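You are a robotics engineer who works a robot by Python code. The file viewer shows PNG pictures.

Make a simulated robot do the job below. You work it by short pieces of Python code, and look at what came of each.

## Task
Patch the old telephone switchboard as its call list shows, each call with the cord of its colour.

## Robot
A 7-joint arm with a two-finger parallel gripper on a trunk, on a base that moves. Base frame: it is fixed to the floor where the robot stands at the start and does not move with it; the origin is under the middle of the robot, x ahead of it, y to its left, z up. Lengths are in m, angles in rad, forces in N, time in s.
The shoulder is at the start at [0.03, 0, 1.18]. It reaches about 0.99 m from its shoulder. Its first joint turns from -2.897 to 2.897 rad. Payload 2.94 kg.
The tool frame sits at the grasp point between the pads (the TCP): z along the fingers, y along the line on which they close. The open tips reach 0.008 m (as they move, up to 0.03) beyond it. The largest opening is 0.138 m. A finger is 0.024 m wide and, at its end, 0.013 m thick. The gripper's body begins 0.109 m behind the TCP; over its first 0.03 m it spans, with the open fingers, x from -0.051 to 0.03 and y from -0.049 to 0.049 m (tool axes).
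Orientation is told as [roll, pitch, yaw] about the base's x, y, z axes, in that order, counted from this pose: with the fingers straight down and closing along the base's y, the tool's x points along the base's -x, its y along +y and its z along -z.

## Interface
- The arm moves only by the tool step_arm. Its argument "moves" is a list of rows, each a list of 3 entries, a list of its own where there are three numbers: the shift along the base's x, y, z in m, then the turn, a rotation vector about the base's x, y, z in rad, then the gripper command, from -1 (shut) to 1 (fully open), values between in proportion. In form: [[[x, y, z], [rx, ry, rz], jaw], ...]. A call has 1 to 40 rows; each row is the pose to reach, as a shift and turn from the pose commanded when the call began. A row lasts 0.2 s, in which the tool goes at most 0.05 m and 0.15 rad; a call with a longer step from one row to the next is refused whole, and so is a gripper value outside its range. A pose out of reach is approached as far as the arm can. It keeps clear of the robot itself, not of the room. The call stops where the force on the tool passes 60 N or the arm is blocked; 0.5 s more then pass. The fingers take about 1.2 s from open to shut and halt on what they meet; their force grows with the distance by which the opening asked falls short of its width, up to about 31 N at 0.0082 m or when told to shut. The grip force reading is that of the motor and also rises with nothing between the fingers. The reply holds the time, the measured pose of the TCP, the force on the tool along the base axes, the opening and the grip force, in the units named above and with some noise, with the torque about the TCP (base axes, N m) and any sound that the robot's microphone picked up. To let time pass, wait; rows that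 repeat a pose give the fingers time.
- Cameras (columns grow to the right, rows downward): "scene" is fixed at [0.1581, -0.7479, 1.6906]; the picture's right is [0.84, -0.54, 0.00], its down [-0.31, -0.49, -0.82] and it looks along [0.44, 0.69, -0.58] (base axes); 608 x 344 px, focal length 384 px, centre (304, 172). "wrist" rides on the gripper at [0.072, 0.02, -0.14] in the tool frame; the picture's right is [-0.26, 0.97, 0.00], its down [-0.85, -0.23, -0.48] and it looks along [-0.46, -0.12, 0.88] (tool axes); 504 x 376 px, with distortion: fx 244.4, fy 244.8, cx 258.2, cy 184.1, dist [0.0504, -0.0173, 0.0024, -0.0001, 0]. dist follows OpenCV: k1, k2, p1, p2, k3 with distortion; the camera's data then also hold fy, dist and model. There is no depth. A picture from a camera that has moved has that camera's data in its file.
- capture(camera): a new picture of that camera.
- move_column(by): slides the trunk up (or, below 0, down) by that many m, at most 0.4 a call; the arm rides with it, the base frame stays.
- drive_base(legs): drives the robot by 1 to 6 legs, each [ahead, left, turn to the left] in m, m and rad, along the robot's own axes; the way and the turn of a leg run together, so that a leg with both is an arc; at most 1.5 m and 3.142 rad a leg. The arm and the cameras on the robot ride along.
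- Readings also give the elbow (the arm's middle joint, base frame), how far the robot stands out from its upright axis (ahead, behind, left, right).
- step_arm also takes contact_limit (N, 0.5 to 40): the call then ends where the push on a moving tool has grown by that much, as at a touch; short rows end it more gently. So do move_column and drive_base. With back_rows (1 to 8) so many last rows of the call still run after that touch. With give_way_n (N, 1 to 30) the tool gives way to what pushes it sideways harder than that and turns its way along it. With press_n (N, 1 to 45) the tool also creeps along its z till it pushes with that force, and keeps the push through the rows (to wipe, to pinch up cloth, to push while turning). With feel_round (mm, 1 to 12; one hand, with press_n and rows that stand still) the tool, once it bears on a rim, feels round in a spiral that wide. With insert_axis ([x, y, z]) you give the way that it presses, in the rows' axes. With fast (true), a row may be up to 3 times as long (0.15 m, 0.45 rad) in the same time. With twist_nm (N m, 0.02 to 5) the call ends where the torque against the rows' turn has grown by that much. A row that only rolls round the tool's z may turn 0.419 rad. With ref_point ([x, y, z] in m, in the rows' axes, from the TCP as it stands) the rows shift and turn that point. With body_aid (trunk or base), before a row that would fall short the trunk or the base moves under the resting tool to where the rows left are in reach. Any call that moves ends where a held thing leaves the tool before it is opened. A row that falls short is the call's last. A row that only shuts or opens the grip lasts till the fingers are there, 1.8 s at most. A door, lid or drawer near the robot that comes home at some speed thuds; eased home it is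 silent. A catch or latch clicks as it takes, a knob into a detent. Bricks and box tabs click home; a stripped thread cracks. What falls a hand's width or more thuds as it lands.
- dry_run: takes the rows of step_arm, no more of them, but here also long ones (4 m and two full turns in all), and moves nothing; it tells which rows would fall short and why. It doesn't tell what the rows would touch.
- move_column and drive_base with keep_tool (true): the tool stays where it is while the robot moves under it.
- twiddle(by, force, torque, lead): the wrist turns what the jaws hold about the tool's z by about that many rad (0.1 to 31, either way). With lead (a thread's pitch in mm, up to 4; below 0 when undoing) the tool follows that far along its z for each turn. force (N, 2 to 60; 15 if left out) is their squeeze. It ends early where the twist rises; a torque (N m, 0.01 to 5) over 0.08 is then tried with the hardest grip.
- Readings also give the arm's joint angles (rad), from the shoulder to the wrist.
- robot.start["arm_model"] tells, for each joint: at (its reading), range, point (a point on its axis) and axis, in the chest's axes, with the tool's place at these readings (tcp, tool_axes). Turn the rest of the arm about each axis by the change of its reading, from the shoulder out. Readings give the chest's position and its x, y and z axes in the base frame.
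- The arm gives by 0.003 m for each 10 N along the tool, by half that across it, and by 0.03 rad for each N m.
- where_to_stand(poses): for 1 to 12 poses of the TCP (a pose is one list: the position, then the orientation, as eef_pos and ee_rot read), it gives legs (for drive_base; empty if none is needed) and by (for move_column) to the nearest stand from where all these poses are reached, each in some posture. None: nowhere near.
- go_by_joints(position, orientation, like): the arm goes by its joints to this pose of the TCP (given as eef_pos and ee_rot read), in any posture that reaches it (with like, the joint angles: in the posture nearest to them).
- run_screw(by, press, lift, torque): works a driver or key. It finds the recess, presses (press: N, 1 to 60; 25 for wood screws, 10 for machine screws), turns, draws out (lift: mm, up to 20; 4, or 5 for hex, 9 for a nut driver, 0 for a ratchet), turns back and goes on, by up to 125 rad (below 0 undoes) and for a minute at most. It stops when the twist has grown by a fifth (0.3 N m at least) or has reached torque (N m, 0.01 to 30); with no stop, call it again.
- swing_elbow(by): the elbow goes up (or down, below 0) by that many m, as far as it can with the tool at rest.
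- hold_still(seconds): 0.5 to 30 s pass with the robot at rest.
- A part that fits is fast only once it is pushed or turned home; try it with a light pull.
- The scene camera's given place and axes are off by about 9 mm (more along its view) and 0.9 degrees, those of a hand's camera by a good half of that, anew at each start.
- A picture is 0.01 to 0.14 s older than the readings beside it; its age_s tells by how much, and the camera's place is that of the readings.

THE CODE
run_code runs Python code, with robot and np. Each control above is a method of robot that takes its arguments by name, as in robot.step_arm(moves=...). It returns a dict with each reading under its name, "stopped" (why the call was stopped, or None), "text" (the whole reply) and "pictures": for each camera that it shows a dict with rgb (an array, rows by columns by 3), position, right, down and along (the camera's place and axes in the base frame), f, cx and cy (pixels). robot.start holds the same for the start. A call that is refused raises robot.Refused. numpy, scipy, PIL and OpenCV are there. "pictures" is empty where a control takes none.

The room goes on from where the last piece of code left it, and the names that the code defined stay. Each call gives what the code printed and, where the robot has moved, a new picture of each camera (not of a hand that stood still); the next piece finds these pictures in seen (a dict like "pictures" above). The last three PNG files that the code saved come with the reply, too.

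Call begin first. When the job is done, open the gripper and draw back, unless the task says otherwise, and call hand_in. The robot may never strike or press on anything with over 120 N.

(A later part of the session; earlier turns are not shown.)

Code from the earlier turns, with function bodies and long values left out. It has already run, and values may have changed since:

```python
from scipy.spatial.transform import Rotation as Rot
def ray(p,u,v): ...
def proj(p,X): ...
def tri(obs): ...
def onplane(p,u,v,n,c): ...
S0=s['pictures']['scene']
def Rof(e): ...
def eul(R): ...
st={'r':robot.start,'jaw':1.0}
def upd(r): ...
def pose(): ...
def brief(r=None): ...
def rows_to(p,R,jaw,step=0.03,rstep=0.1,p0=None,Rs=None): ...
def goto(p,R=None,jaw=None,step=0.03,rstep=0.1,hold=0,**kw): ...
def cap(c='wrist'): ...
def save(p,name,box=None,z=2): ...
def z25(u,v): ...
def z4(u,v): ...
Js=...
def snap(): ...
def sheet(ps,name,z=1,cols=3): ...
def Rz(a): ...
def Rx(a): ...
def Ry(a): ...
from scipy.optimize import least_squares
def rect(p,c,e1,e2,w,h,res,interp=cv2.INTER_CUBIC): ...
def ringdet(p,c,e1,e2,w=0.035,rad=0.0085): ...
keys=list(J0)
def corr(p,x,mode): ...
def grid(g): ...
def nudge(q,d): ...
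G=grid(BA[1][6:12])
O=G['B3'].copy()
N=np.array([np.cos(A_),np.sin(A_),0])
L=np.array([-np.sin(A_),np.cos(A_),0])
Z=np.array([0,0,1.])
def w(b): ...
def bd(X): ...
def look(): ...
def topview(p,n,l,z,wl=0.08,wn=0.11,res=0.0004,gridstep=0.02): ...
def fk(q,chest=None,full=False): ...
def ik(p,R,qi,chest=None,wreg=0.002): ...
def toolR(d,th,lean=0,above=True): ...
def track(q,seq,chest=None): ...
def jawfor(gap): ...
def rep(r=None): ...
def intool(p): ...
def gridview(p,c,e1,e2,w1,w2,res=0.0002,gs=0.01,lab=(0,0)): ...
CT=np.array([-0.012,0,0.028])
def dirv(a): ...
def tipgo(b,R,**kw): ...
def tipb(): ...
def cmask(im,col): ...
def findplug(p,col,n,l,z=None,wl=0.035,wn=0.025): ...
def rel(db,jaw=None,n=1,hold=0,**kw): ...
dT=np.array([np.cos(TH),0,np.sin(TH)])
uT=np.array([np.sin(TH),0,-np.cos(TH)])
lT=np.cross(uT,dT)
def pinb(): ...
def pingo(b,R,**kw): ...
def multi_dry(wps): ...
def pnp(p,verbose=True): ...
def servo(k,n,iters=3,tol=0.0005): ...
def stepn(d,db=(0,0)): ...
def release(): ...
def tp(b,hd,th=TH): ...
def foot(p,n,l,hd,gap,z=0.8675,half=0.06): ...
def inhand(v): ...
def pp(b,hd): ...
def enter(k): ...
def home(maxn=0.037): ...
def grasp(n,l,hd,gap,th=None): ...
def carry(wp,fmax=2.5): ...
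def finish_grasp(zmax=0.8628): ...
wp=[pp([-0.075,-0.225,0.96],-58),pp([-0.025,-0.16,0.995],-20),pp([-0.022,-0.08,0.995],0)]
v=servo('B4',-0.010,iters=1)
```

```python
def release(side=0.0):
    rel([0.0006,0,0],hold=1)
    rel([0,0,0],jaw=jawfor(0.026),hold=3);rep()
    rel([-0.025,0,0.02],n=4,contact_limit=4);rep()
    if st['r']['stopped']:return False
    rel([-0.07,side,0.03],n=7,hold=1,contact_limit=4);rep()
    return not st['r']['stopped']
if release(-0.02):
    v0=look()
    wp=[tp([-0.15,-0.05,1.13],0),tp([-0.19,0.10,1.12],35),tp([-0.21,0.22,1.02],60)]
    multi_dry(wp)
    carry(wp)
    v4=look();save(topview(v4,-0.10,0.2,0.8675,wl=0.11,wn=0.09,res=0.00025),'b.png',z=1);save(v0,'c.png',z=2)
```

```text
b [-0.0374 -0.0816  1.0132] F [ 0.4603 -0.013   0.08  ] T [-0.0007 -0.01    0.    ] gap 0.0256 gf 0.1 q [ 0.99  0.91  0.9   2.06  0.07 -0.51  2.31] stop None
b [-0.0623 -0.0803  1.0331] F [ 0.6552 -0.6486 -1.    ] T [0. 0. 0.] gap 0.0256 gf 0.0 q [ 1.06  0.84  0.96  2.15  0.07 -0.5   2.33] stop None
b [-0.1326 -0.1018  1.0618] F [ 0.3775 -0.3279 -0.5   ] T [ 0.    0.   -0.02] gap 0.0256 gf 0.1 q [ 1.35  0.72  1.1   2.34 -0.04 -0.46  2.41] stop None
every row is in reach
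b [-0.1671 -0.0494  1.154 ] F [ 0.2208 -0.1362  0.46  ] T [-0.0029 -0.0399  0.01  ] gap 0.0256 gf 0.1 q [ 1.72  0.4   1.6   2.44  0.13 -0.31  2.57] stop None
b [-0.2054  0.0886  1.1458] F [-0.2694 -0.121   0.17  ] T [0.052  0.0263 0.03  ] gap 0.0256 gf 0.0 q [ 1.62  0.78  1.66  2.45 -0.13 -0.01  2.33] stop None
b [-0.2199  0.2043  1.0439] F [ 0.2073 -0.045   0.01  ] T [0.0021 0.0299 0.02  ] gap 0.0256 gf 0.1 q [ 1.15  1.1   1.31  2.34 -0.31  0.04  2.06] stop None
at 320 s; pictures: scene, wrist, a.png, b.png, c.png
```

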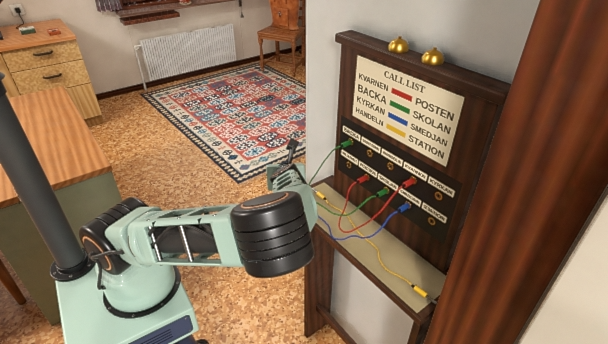

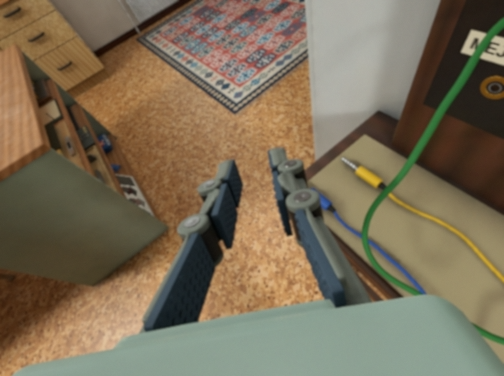

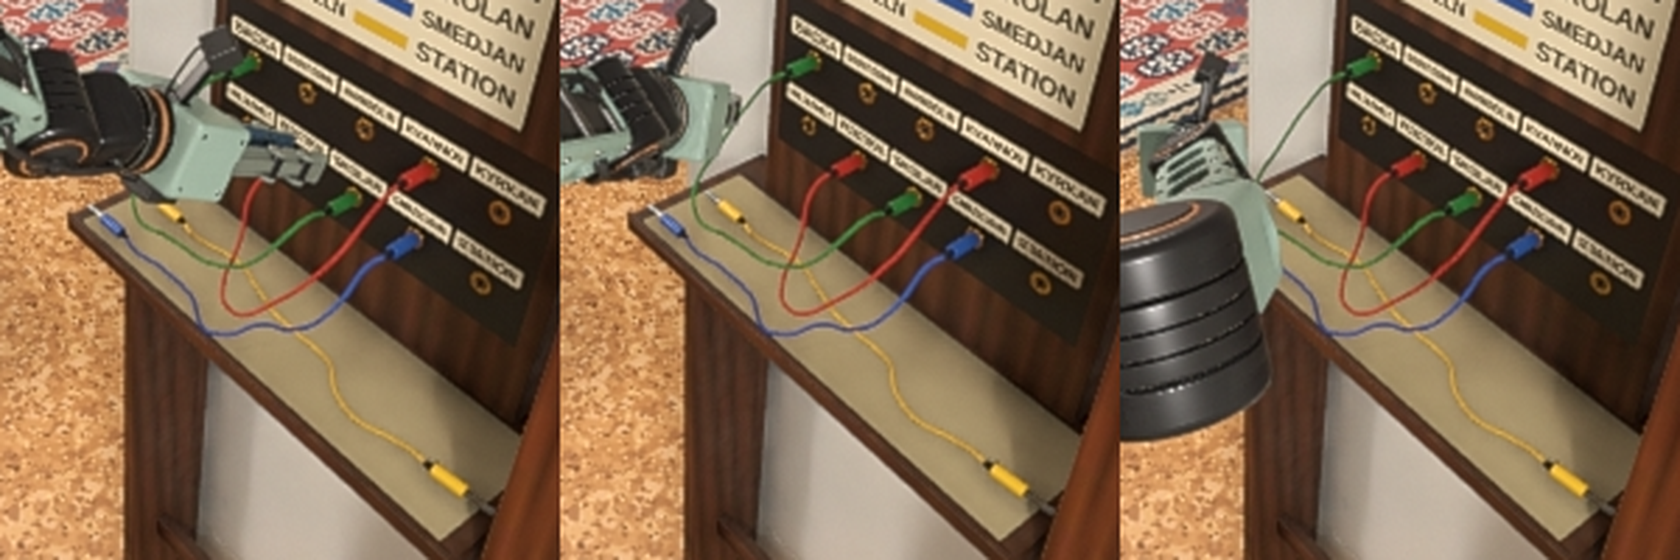

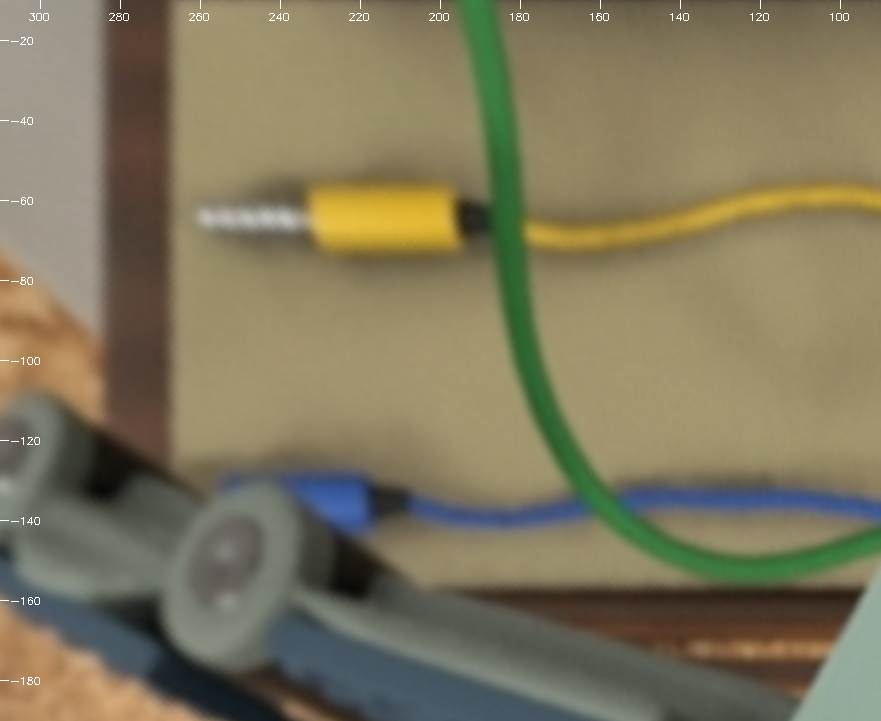

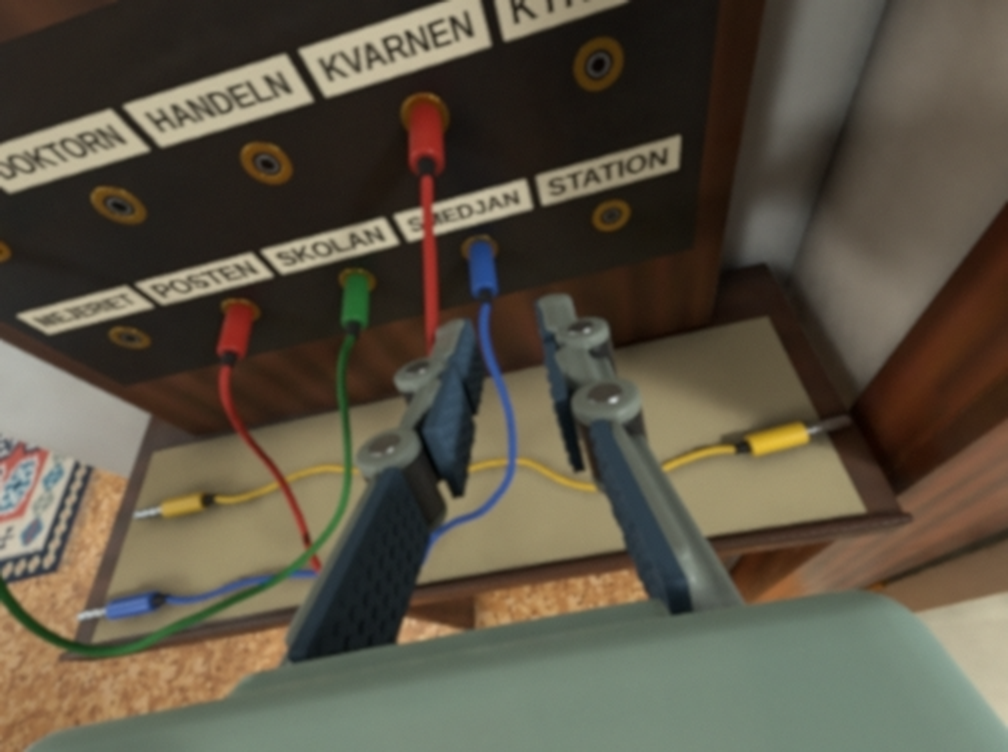

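```python
wp=[tp([-0.165,0.245,0.985],75),tp([-0.15,0.238,0.92],82),tp([-0.136,0.233,0.89],85)]
st['jaw']=jawfor(0.02)
multi_dry(wp);carry(wp)
vb=look();t=tipb();print(t);save(foot(vb,t[0],t[1],85,0.02,half=0.05),'b.png',z=1.5)
```

```text
every row is in reach
b [-0.1691  0.228   1.0085] F [0.5694 0.2499 0.24  ] T [-0.0285  0.0221  0.    ] gap 0.0196 gf 0.1 q [ 0.96  1.32  1.28  1.98 -0.38  0.4   1.9 ] stop None
b [-0.152   0.22    0.9445] F [ 0.4333  0.3098 -0.28  ] T [ 0.0078 -0.0306  0.01  ] gap 0.0196 gf 0.0 q [ 0.88  1.5   1.24  1.77 -0.43  0.6   1.73] stop None
b [-0.1373  0.2149  0.9157] F [ 0.1154 -0.0684 -0.2   ] T [0.0306 0.0078 0.03  ] gap 0.0196 gf 0.2 q [ 0.84  1.56  1.23  1.65 -0.43  0.7   1.66] stop None
[-0.1356  0.233   0.8913]
at 325 s; pictures: scene, wrist, a.png, b.png
```

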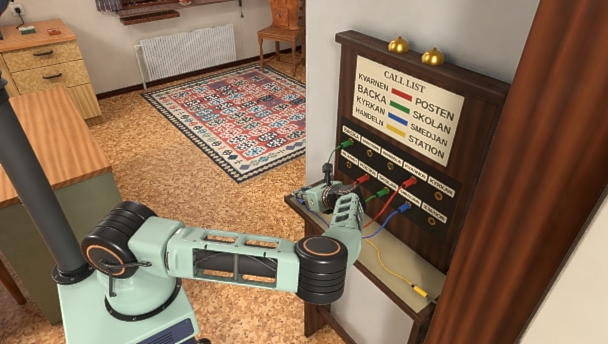

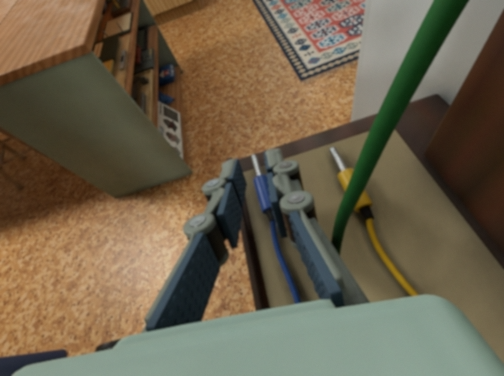

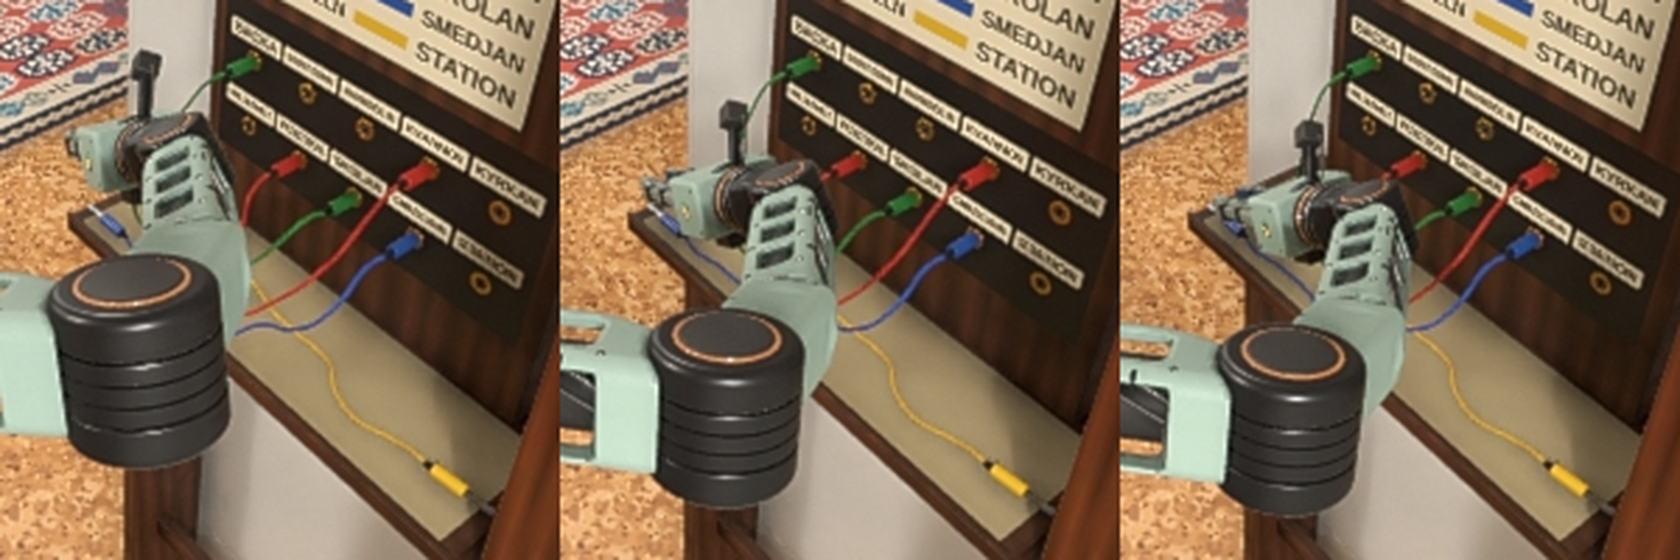

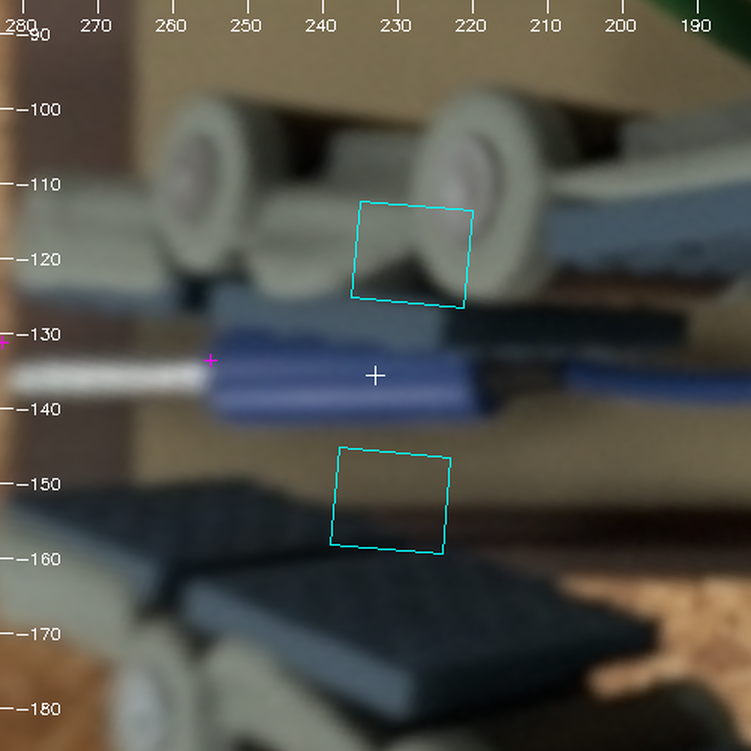

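```python
goto(*tp([-0.1345,0.2335,0.882],88),step=0.004,hold=2,contact_limit=4);rep();print(tipb())
finish_grasp()
```

```text
b [-0.1353  0.2161  0.9062] F [-0.1474  0.181   0.1   ] T [-0.0114 -0.0192  0.01  ] gap 0.0196 gf 0.0 q [ 0.81  1.58  1.24  1.58 -0.43  0.77  1.62] stop None
[-0.1347  0.2343  0.8818]
b [-0.1349  0.2152  0.8847] F [0.  0.  1.9] T [-0.0128 -0.0392  0.01  ] gap 0.0196 gf 0.1 q [ 0.8   1.61  1.21  1.55 -0.43  0.77  1.59] stop stopped in row 14: the force on the tool changed by as much as was asked; the commanded pose now lies on the row's line, as far along as the tool got
[-0.1344  0.2334  0.8603]
b [-0.135   0.2152  0.8848] F [ 0.203  -0.1048  0.01  ] T [-0.0385  0.0228  0.05  ] gap 0.014 gf 31.3 q [ 0.8   1.61  1.21  1.55 -0.43  0.77  1.59] stop None
[-0.1345  0.2334  0.8604]
b [-0.1361  0.2158  0.9049] F [ 0.2864  0.0797 -0.17  ] T [ 0.0221  0.0285 -0.04  ] gap 0.014 gf 30.9 q [ 0.8   1.57  1.23  1.58 -0.41  0.77  1.61] stop None
at 333 s; pictures: scene, wrist, a.png, b.png
```

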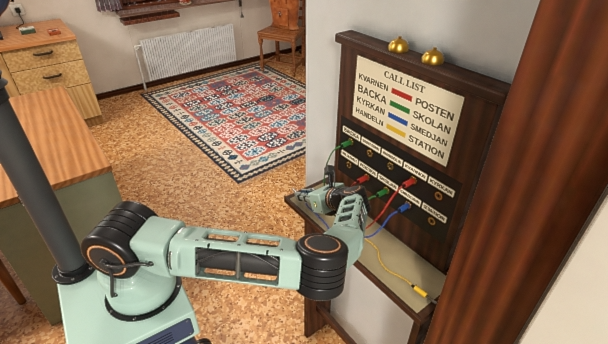

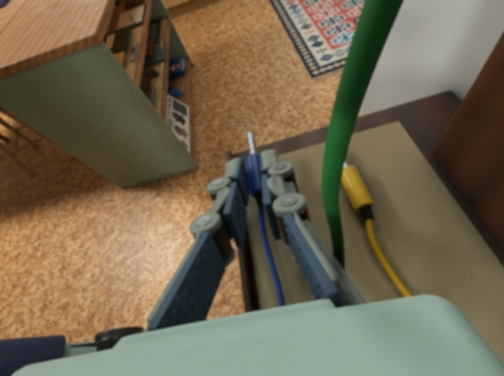

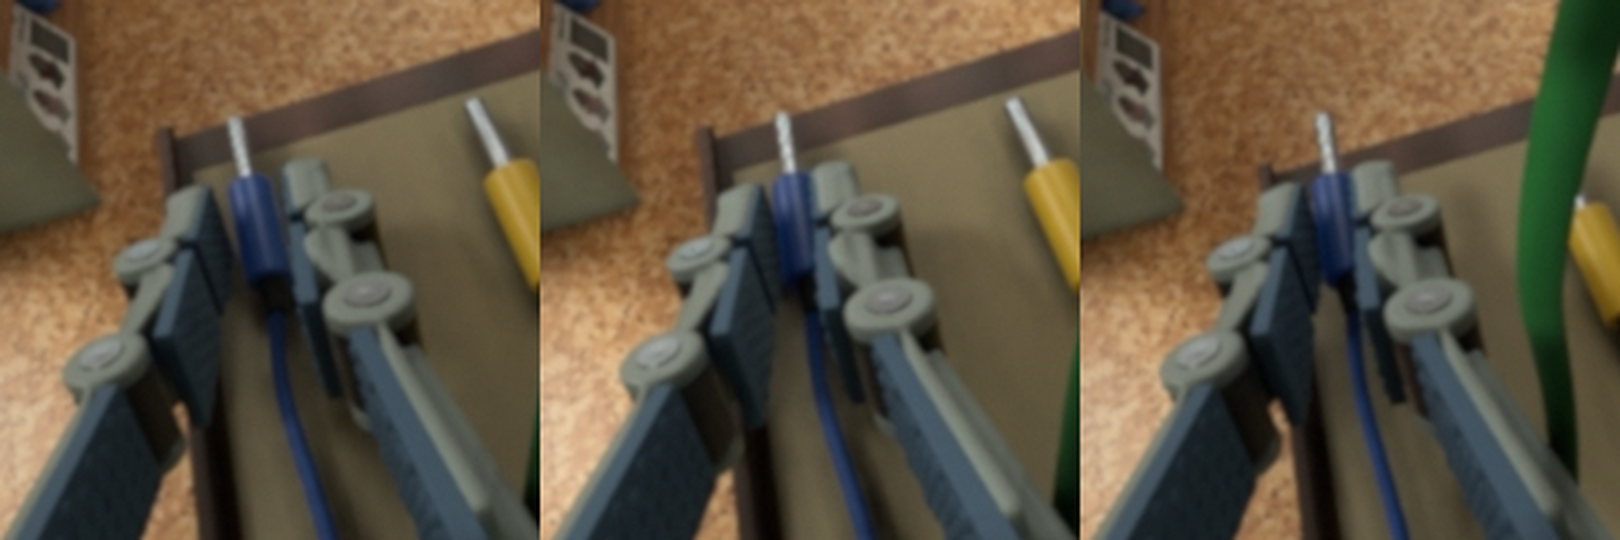

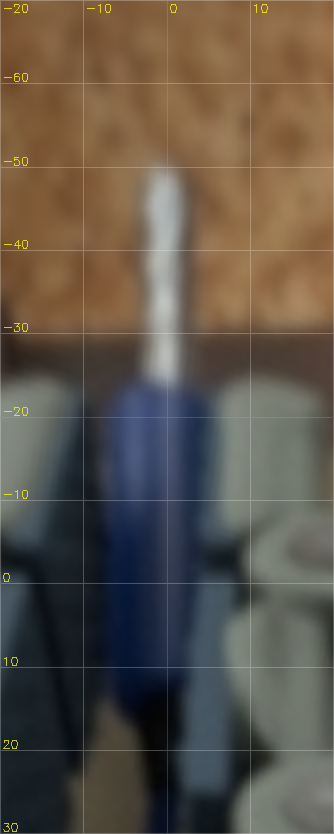

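```python
PIN=CT+uT*0.007+dT*0.0495+lT*0.0004
wp=[tp([-0.23,0.18,0.91],82),tp([-0.25,0.12,1.0],68),tp([-0.21,0.02,1.09],40),pp([-0.075,-0.11,1.11],10),pp([-0.025,-0.16,1.08],0)]
multi_dry(wp)
track(np.array(st['r']['joint angles']),[(str(i),*x) for i,x in enumerate(wp)])
carry(wp[:3])
```

```text
every row is in reach
0 [ 1.14  1.45  1.2   2.01 -0.42  0.59  1.65] 0.0 elbow [-0.52 -0.28  1.2 ]
1 [ 1.45  1.25  1.36  2.25 -0.32  0.49  1.79] 0.0 elbow [-0.62 -0.29  1.28]
2 [ 1.76  1.    1.58  2.34 -0.15  0.28  2.03] 0.0 elbow [-0.72 -0.25  1.37]
3 [ 1.66  0.76  1.4   2.22  0.02 -0.05  2.23] 0.0 elbow [-0.68 -0.2   1.43]
4 [ 1.4   0.74  1.16  2.11  0.11 -0.23  2.26] 0.0 elbow [-0.62 -0.2   1.43]
b [-0.2331  0.1624  0.9339] F [-0.3533  0.1056 -0.43  ] T [-0.0093  0.0107 -0.03  ] gap 0.014 gf 30.8 q [ 1.14  1.46  1.2   2.01 -0.42  0.6   1.65] stop None
b [-0.2568  0.1023  1.0241] F [-0.2744 -0.3312 -0.26  ] T [ 0.0328  0.0377 -0.02  ] gap 0.014 gf 30.4 q [ 1.46  1.25  1.36  2.25 -0.31  0.49  1.78] stop None
b [-0.2229  0.009   1.1156] F [ 0.2614 -0.2694  0.11  ] T [ 0.0171 -0.0413 -0.02  ] gap 0.014 gf 31.1 q [ 1.76  0.99  1.58  2.35 -0.13  0.27  2.02] stop None
at 341 s; pictures: scene, wrist, a.png
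```

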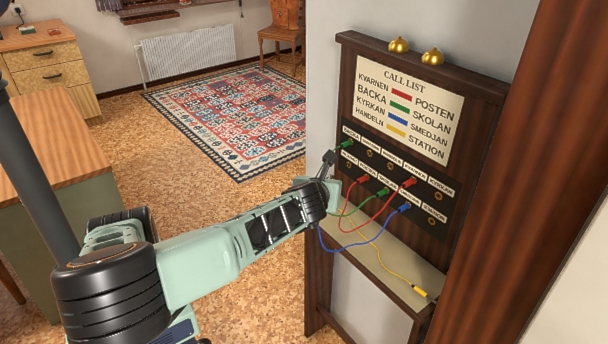

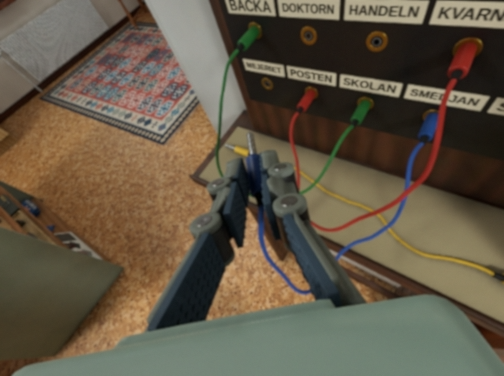

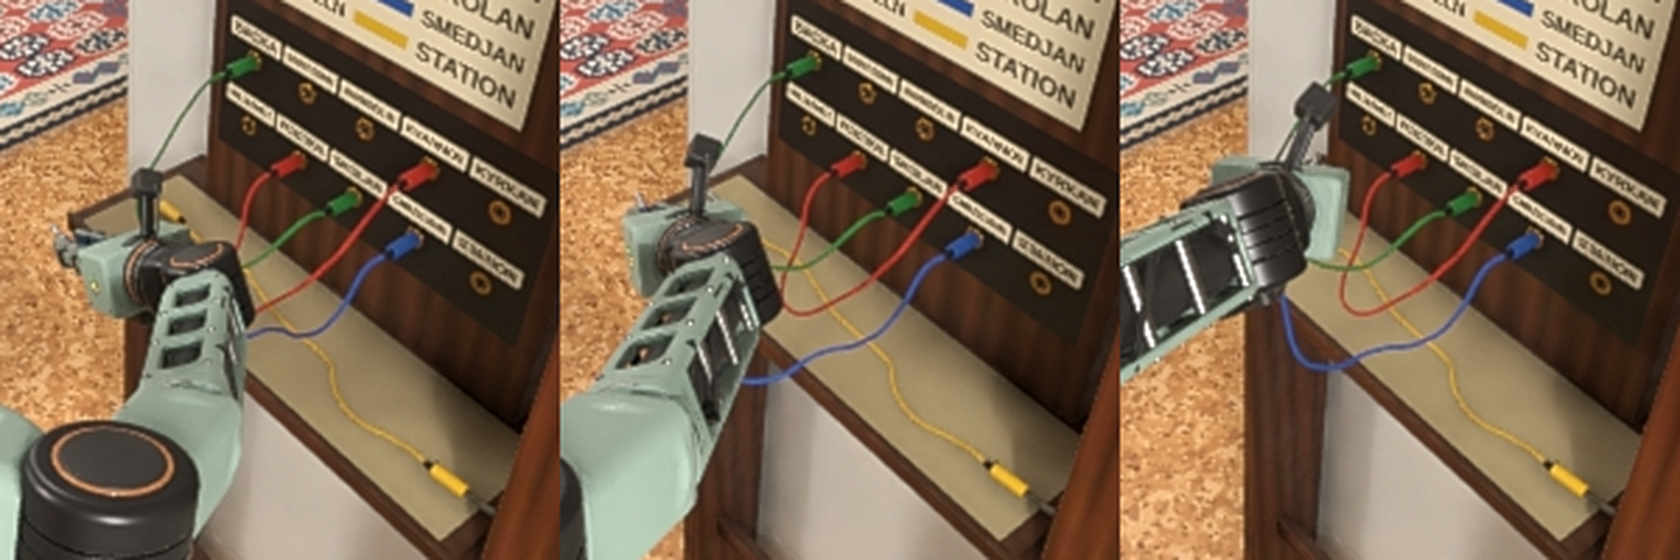

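```python
carry(wp[3:])
v=servo('T5',-0.010,iters=1);save(inhand(v),'b.png',z=1)
```

```text
b [-0.1417 -0.1231  1.1283] F [0.0499 0.1368 0.04  ] T [ 0.0007  0.01   -0.01  ] gap 0.014 gf 31.0 q [ 1.67  0.76  1.41  2.22  0.07 -0.05  2.17] stop None
b [-0.0955 -0.1599  1.0973] F [ 0.481   0.1359 -0.33  ] T [ 0.0192 -0.0114  0.02  ] gap 0.014 gf 30.4 q [ 1.4   0.75  1.17  2.12  0.12 -0.23  2.24] stop None
pnp ['T2', 'T3', 'T5'] [ 0.0023  0.0001 -0.0002] [ 0.0001 -0.     -0.0008] rms 0.06
pin [-0.0254 -0.1592  1.0798] err [ 0.0154 -0.0005  0.0002] dir [1.     0.0027 0.0018]
pnp ['T2', 'T3', 'T5'] [-0.0005  0.0005  0.0005] [ 0.0003 -0.0001  0.0015] rms 0.05
pin [-0.01   -0.16    1.0795] err [-0.      0.0004  0.0005] dir [ 1.      0.0021 -0.0001]
at 347 s; pictures: scene, wrist, a.png, b.png
```

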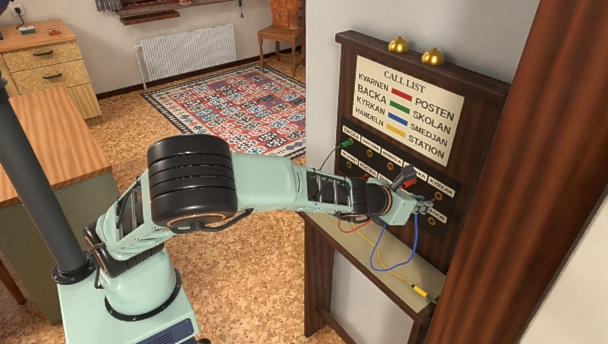

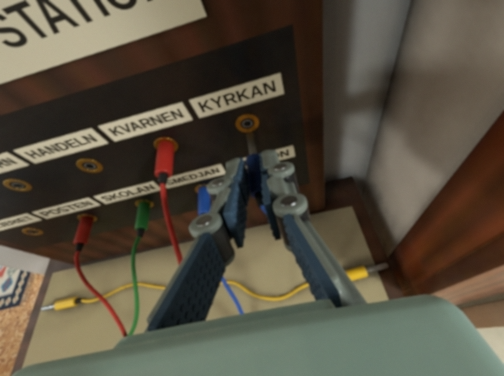

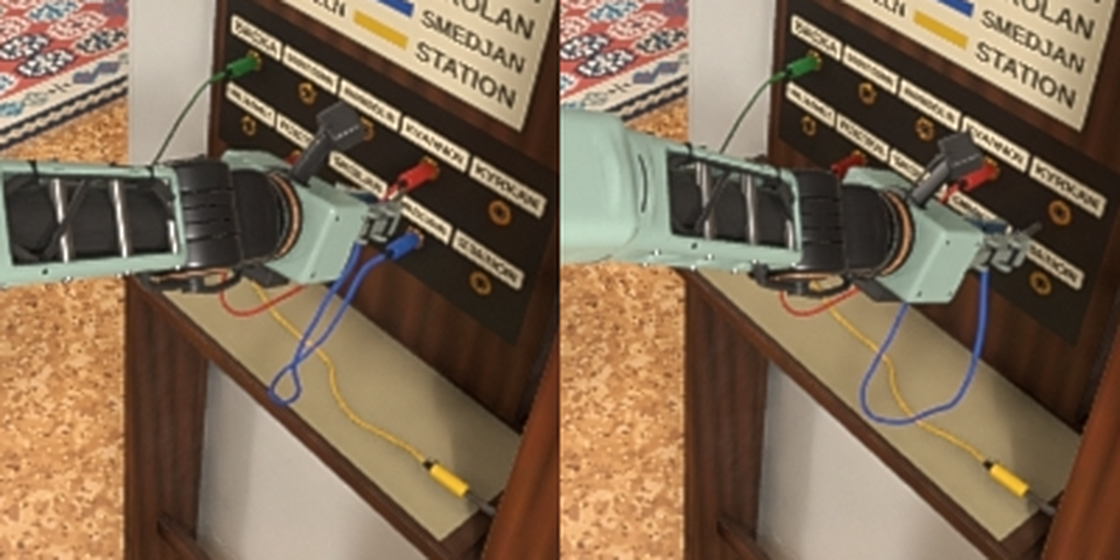

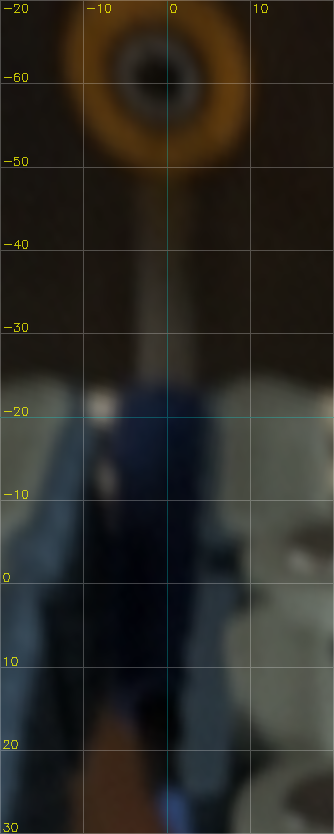

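```python
if enter('T5'):
    if home():
        if release():
            goto(*tp([-0.14,-0.12,1.12],-10),jaw=jawfor(0.09),hold=2);rep()
            v1=look();save(v1,'b.png',z=2.5);Sx=cap('scene');save(Sx,'a.png',(280,130,470,320),6)
```

```text
pnp ['T2', 'T3', 'T5'] [-0.0005  0.0005  0.0004] [ 0.0002 -0.0001  0.0014] rms 0.04
pin [-0.01   -0.16    1.0794] err [0.006  0.0004 0.0005] dir [ 1.      0.002  -0.0001]
pnp ['T2', 'T3', 'T5'] [ 0.0003  0.0013 -0.0004] [-0.0002  0.0001  0.0003] rms 0.05
pin [-0.0041 -0.1595  1.0802] err [ 0.0001 -0.0001 -0.0002] dir [1.     0.0026 0.0027]
b [-0.0577 -0.1599  1.0969] F [-0.3207 -0.2777  0.6   ] T [-0.0064 -0.0898 -0.03  ] gap 0.014 gf 30.9 q [ 1.28  0.76  1.09  2.01  0.16 -0.21  2.23] stop None
[ 0.0101 -0.1595  1.0797]
[ 0.0107 -0.1594  1.0803] [-1.8  0.1  0.8] [0.02 0.03 0.03] []
[ 0.0135 -0.16    1.0804] [-4.4  0.1  1.8] [ 0.03 -0.05  0.06] []
[ 0.0156 -0.1609  1.0814] [-2.5  1.2  1.2] [0.01 0.07 0.05] []
[ 0.0188 -0.1599  1.0798] [-2.2  0.1  1.2] [0.01 0.04 0.  ] []
[ 0.0186 -0.1596  1.08  ] [-4.6 -1.   1.7] [-0.02 -0.05 -0.04] []
[ 0.0202 -0.1603  1.0801] [-7.1  0.1  1.6] [0.   0.03 0.02] []
[ 0.0199 -0.1596  1.0793] [-9.2 -0.1  1.5] [0.   0.03 0.01] []
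[ 0.0231 -0.1595  1.0795] [-8.5 -0.3  1.7] [-0.01  0.04  0.01] []
[ 0.0257 -0.16    1.0794] [-7.9  0.8  2.2] [-0.    0.07  0.05] []
[ 0.0282 -0.1605  1.0804] [-8.5  0.7  1.2] [-0.02  0.04 -0.01] []
[ 0.03   -0.161   1.0806] [-8.6  0.5  1.8] [-0.02  0.05  0.01] []
[ 0.0306 -0.1603  1.081 ] [-8.7  0.2  2.1] [-0.    0.09 -0.03] ['heard: snap']
[ 0.0307 -0.1607  1.0811] [-12.7  -0.3   2.4] [ 0.01  0.11 -0.06] []
[ 0.0307 -0.1604  1.081 ] [-16.4  -0.1   1.2] [ 0.    0.2  -0.07] []
[ 0.0307 -0.1604  1.081 ] [-13.8   0.5   2.2] [ 0.    0.18 -0.05] []
[ 0.0306 -0.1603  1.0809] [-8.8  0.   1.8] [ 0.    0.15 -0.03] []
[ 0.0307 -0.1602  1.0809] [-4.6  0.6  1.7] [-0.01  0.04 -0.03] []
[ 0.0307 -0.1603  1.0809] [-3.2 -0.1  0.2] [ 0.04  0.05 -0.04] []
[ 0.0306 -0.1603  1.0809] [-0.6  0.5 -0.3] [ 0.04  0.04 -0.05] []
[ 0.0306 -0.1605  1.0811] [ 1.4 -0.5 -0. ] [-0.01  0.05 -0.04] []
[ 0.0307 -0.1602  1.0812] [ 3.   0.2 -0.2] [-0.   -0.02 -0.04] []
snap True depth 0.030688839949389497 after pull 0.03066373838862808
b [-0.0376 -0.1605  1.0975] F [ 0.8079 -0.058  -0.12  ] T [-0.0192  0.0114  0.01  ] gap 0.0259 gf 0.1 q [ 1.21  0.76  1.04  1.95  0.2  -0.19  2.22] stop None
b [-0.0626 -0.1588  1.1166] F [1.0547 0.7263 0.3   ] T [ 0.0071 -0.0406 -0.01  ] gap 0.0259 gf 0.1 q [ 1.31  0.71  1.12  2.02  0.2  -0.17  2.23] stop None
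b [-0.1333 -0.1585  1.1466] F [ 0.2921 -0.1212 -0.2   ] T [-0.0029 -0.0399  0.01  ] gap 0.0259 gf 0.3 q [ 1.65  0.64  1.38  2.19  0.19 -0.12  2.23] stop None
b [-0.1571 -0.1185  1.1444] F [-0.5862  0.3529 -0.19  ] T [0.0014 0.0199 0.01  ] gap 0.0896 gf 0.1 q [ 1.65  0.38  1.45  2.38  0.3  -0.34  2.47] stop None
at 373 s; pictures: scene, wrist, b.png, a.png
```

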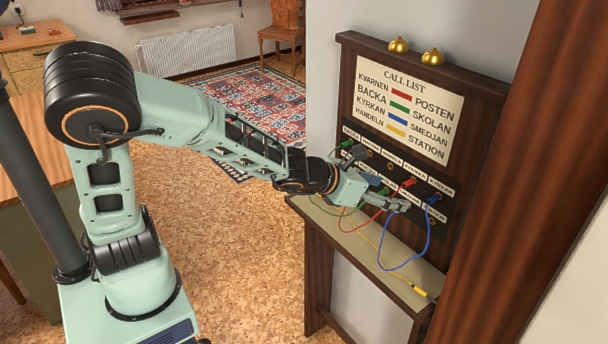

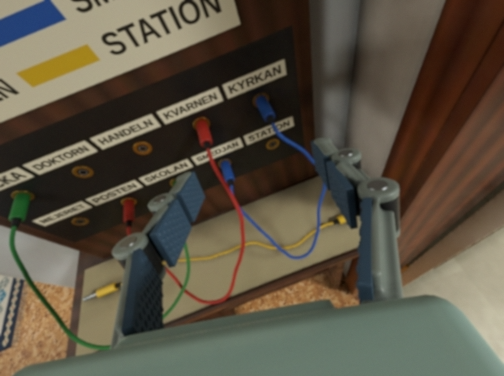

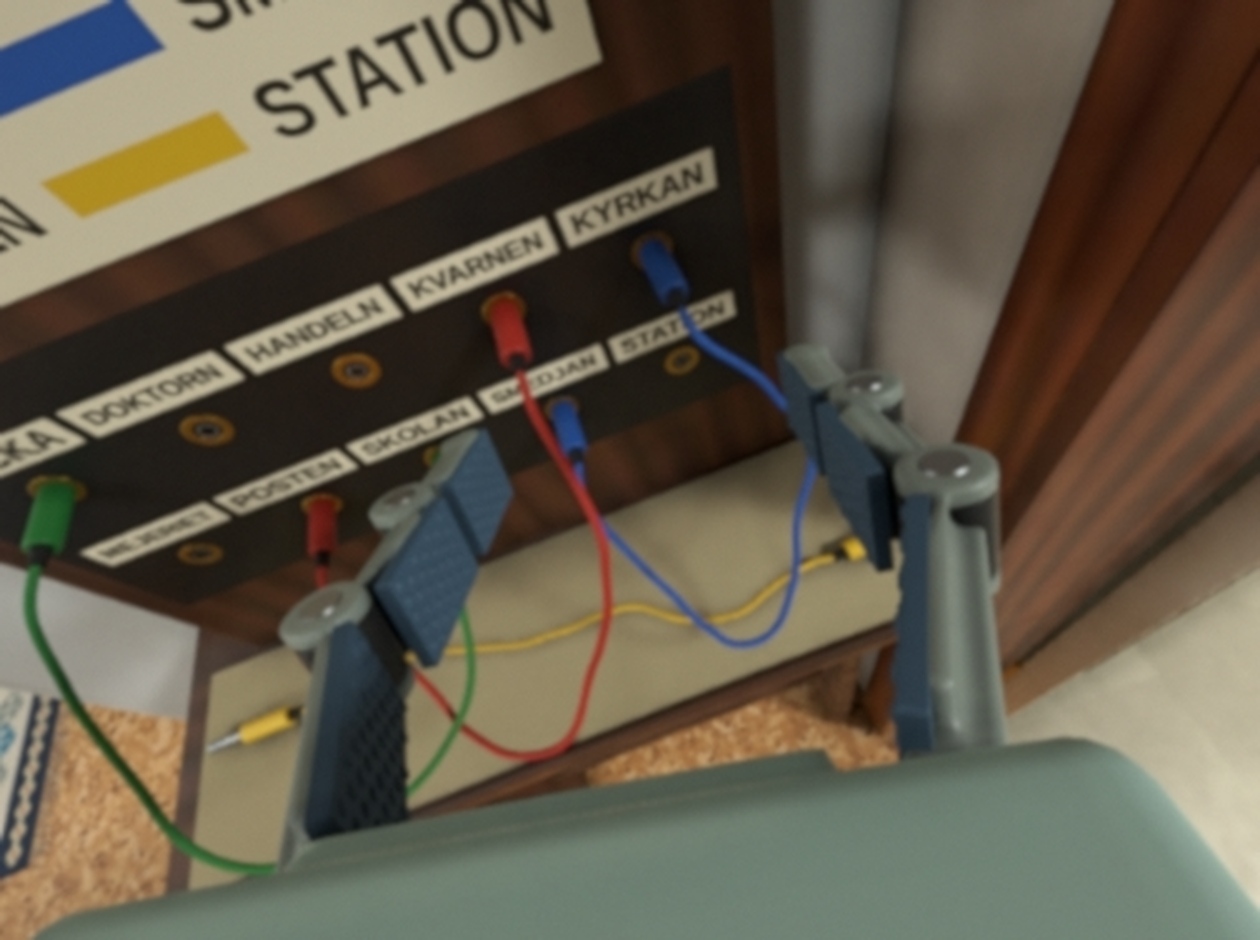

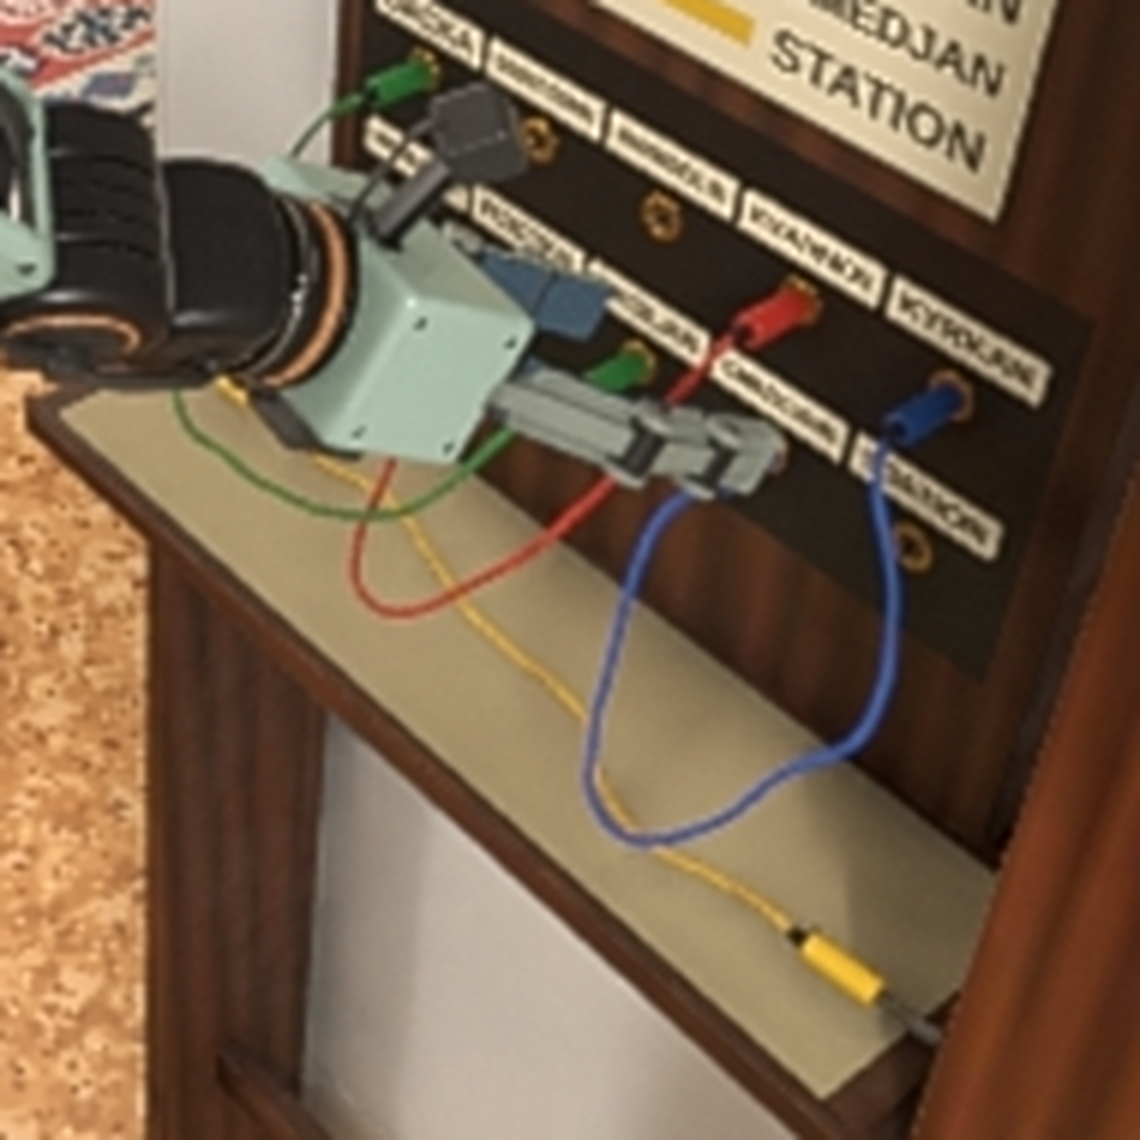

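```python
# calibrate scene camera on the jack rings, then triangulate the blue loop
sob=[]
for k in keys:
    uv,sc,im=ringdet(S0,onplane(S0,*z4(*Js[k]),N,N@O),-L,-Z,w=0.022,rad=0.008)
    sob.append(uv if uv is not None else z4(*Js[k]))
def sc_(x,p=S0):
    q=dict(p);q['position']=p['position']+x[:3];C=Rot.from_rotvec(x[3:]).as_matrix()@np.stack([p['right'],p['down'],p['along']],1);q['right'],q['down'],q['along']=C.T;return q
r=least_squares(lambda x:np.concatenate([(proj(sc_(x),np.array([G[k] for k in keys]))-np.array(sob)).ravel()/0.2,x/[.01,.01,.01,.016,.016,.016]]),np.zeros(6),x_scale=0.01)
SC=r.x;print(SC,np.abs(r.fun[:20]).max()*.2)
Sq=sc_(SC,Sx)
z6=lambda u,v:(280+(u+.5)/6-.5,130+(v+.5)/6-.5)
wpts=np.array([(682,308),(700,340),(740,365),(785,405),(812,450),(800,510),(795,570),(780,625),(745,645),(705,620),(660,575),(610,530),(580,470)],float)
tt=np.linspace(0,len(wpts)-1,300);wd=np.stack([np.interp(tt,range(len(wpts)),wpts[:,i]) for i in(0,1)],1)
for s_ in [(880,480),(893,590),(885,690),(850,750),(780,778),(700,825),(640,842),(590,780),(605,690),(640,560)]:
    c=[(tri([(Sq,*z6(*s_)),(v1,*z25(*x))]),i) for i,x in enumerate(wd)]
    e=np.array([a[0][1][0] for a in c]);loc=[i for i in range(1,299) if e[i]<=e[i-1] and e[i]<e[i+1] and e[i]<0.003]
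    print(s_,[(bd(c[i][0][0]).round(3),round(tt[i],1)) for i in loc])
```

```text
[ 0.0042  0.0024 -0.0019 -0.0168  0.0074  0.0054] 0.9203688088880995
(880, 480) [(array([-0.043, -0.163,  1.06 ]), np.float64(0.8))]
(893, 590) [(array([-0.052, -0.186,  1.021]), np.float64(2.3))]
(885, 690) [(array([-0.067, -0.203,  0.986]), np.float64(3.4))]
(850, 750) [(array([-0.082, -0.204,  0.961]), np.float64(4.3))]
(780, 778) [(array([-0.103, -0.188,  0.943]), np.float64(5.1)), (array([ 0.171, -0.023,  0.601]), np.float64(11.5))]
(700, 825) [(array([-0.127, -0.171,  0.914]), np.float64(6.2)), (array([ 0.046, -0.058,  0.681]), np.float64(10.6))]
(640, 842) [(array([-0.144, -0.155,  0.9  ]), np.float64(7.0)), (array([-0.062, -0.097,  0.784]), np.float64(9.5))]
(590, 780) [(array([-0.154, -0.131,  0.925]), np.float64(7.9)), (array([-0.151, -0.129,  0.92 ]), np.float64(8.1))]
(605, 690) [(array([-0.173, -0.145,  1.004]), np.float64(7.1)), (array([-0.125, -0.109,  0.942]), np.float64(9.4))]
(640, 560) [(array([-0.178, -0.154,  1.085]), np.float64(5.9)), (array([-0.084, -0.084,  0.977]), np.float64(11.0))]
at 373 s; pictures: none, as the robot has not moved
```

```python
st['jaw']=jawfor(0.022)
wp=[tp([-0.20,-0.17,1.08],-45),tp([-0.23,-0.225,0.97],-72),tp([-0.19,-0.232,0.915],-78),tp([-0.107,-0.235,0.895],-78)]
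multi_dry(wp);carry(wp)
vb=look();t=tipb();print(t);save(foot(vb,t[0],t[1],-78,0.022,half=0.05),'b.png',z=1.5)
```

```text
every row is in reach
b [-0.213  -0.1568  1.1051] F [-0.0335 -0.0477 -0.2   ] T [ 0.0071 -0.0406 -0.04  ] gap 0.0225 gf 0.1 q [ 1.1   0.32  1.13  2.46  1.06 -0.92  2.42] stop None
b [-0.2371 -0.2061  0.9941] F [-0.0015 -0.1603 -0.09  ] T [-0.0185  0.0214  0.    ] gap 0.0225 gf 0.1 q [ 0.75  0.81  0.84  2.25  1.17 -1.45  2.63] stop None
b [-0.1935 -0.2159  0.9395] F [ 0.3072  0.2286 -0.67  ] T [ 0.0385 -0.0228 -0.01  ] gap 0.0225 gf 0.1 q [ 0.63  1.02  0.75  2.    1.18 -1.52  2.63] stop None
b [-0.1098 -0.2171  0.9192] F [ 0.1674 -0.1825 -0.69  ] T [0.0406 0.0071 0.06  ] gap 0.0225 gf 0.1 q [ 0.51  1.15  0.72  1.66  1.19 -1.47  2.47] stop None
[-0.1059 -0.2349  0.8948]
at 383 s; pictures: scene, wrist, a.png, b.png
```

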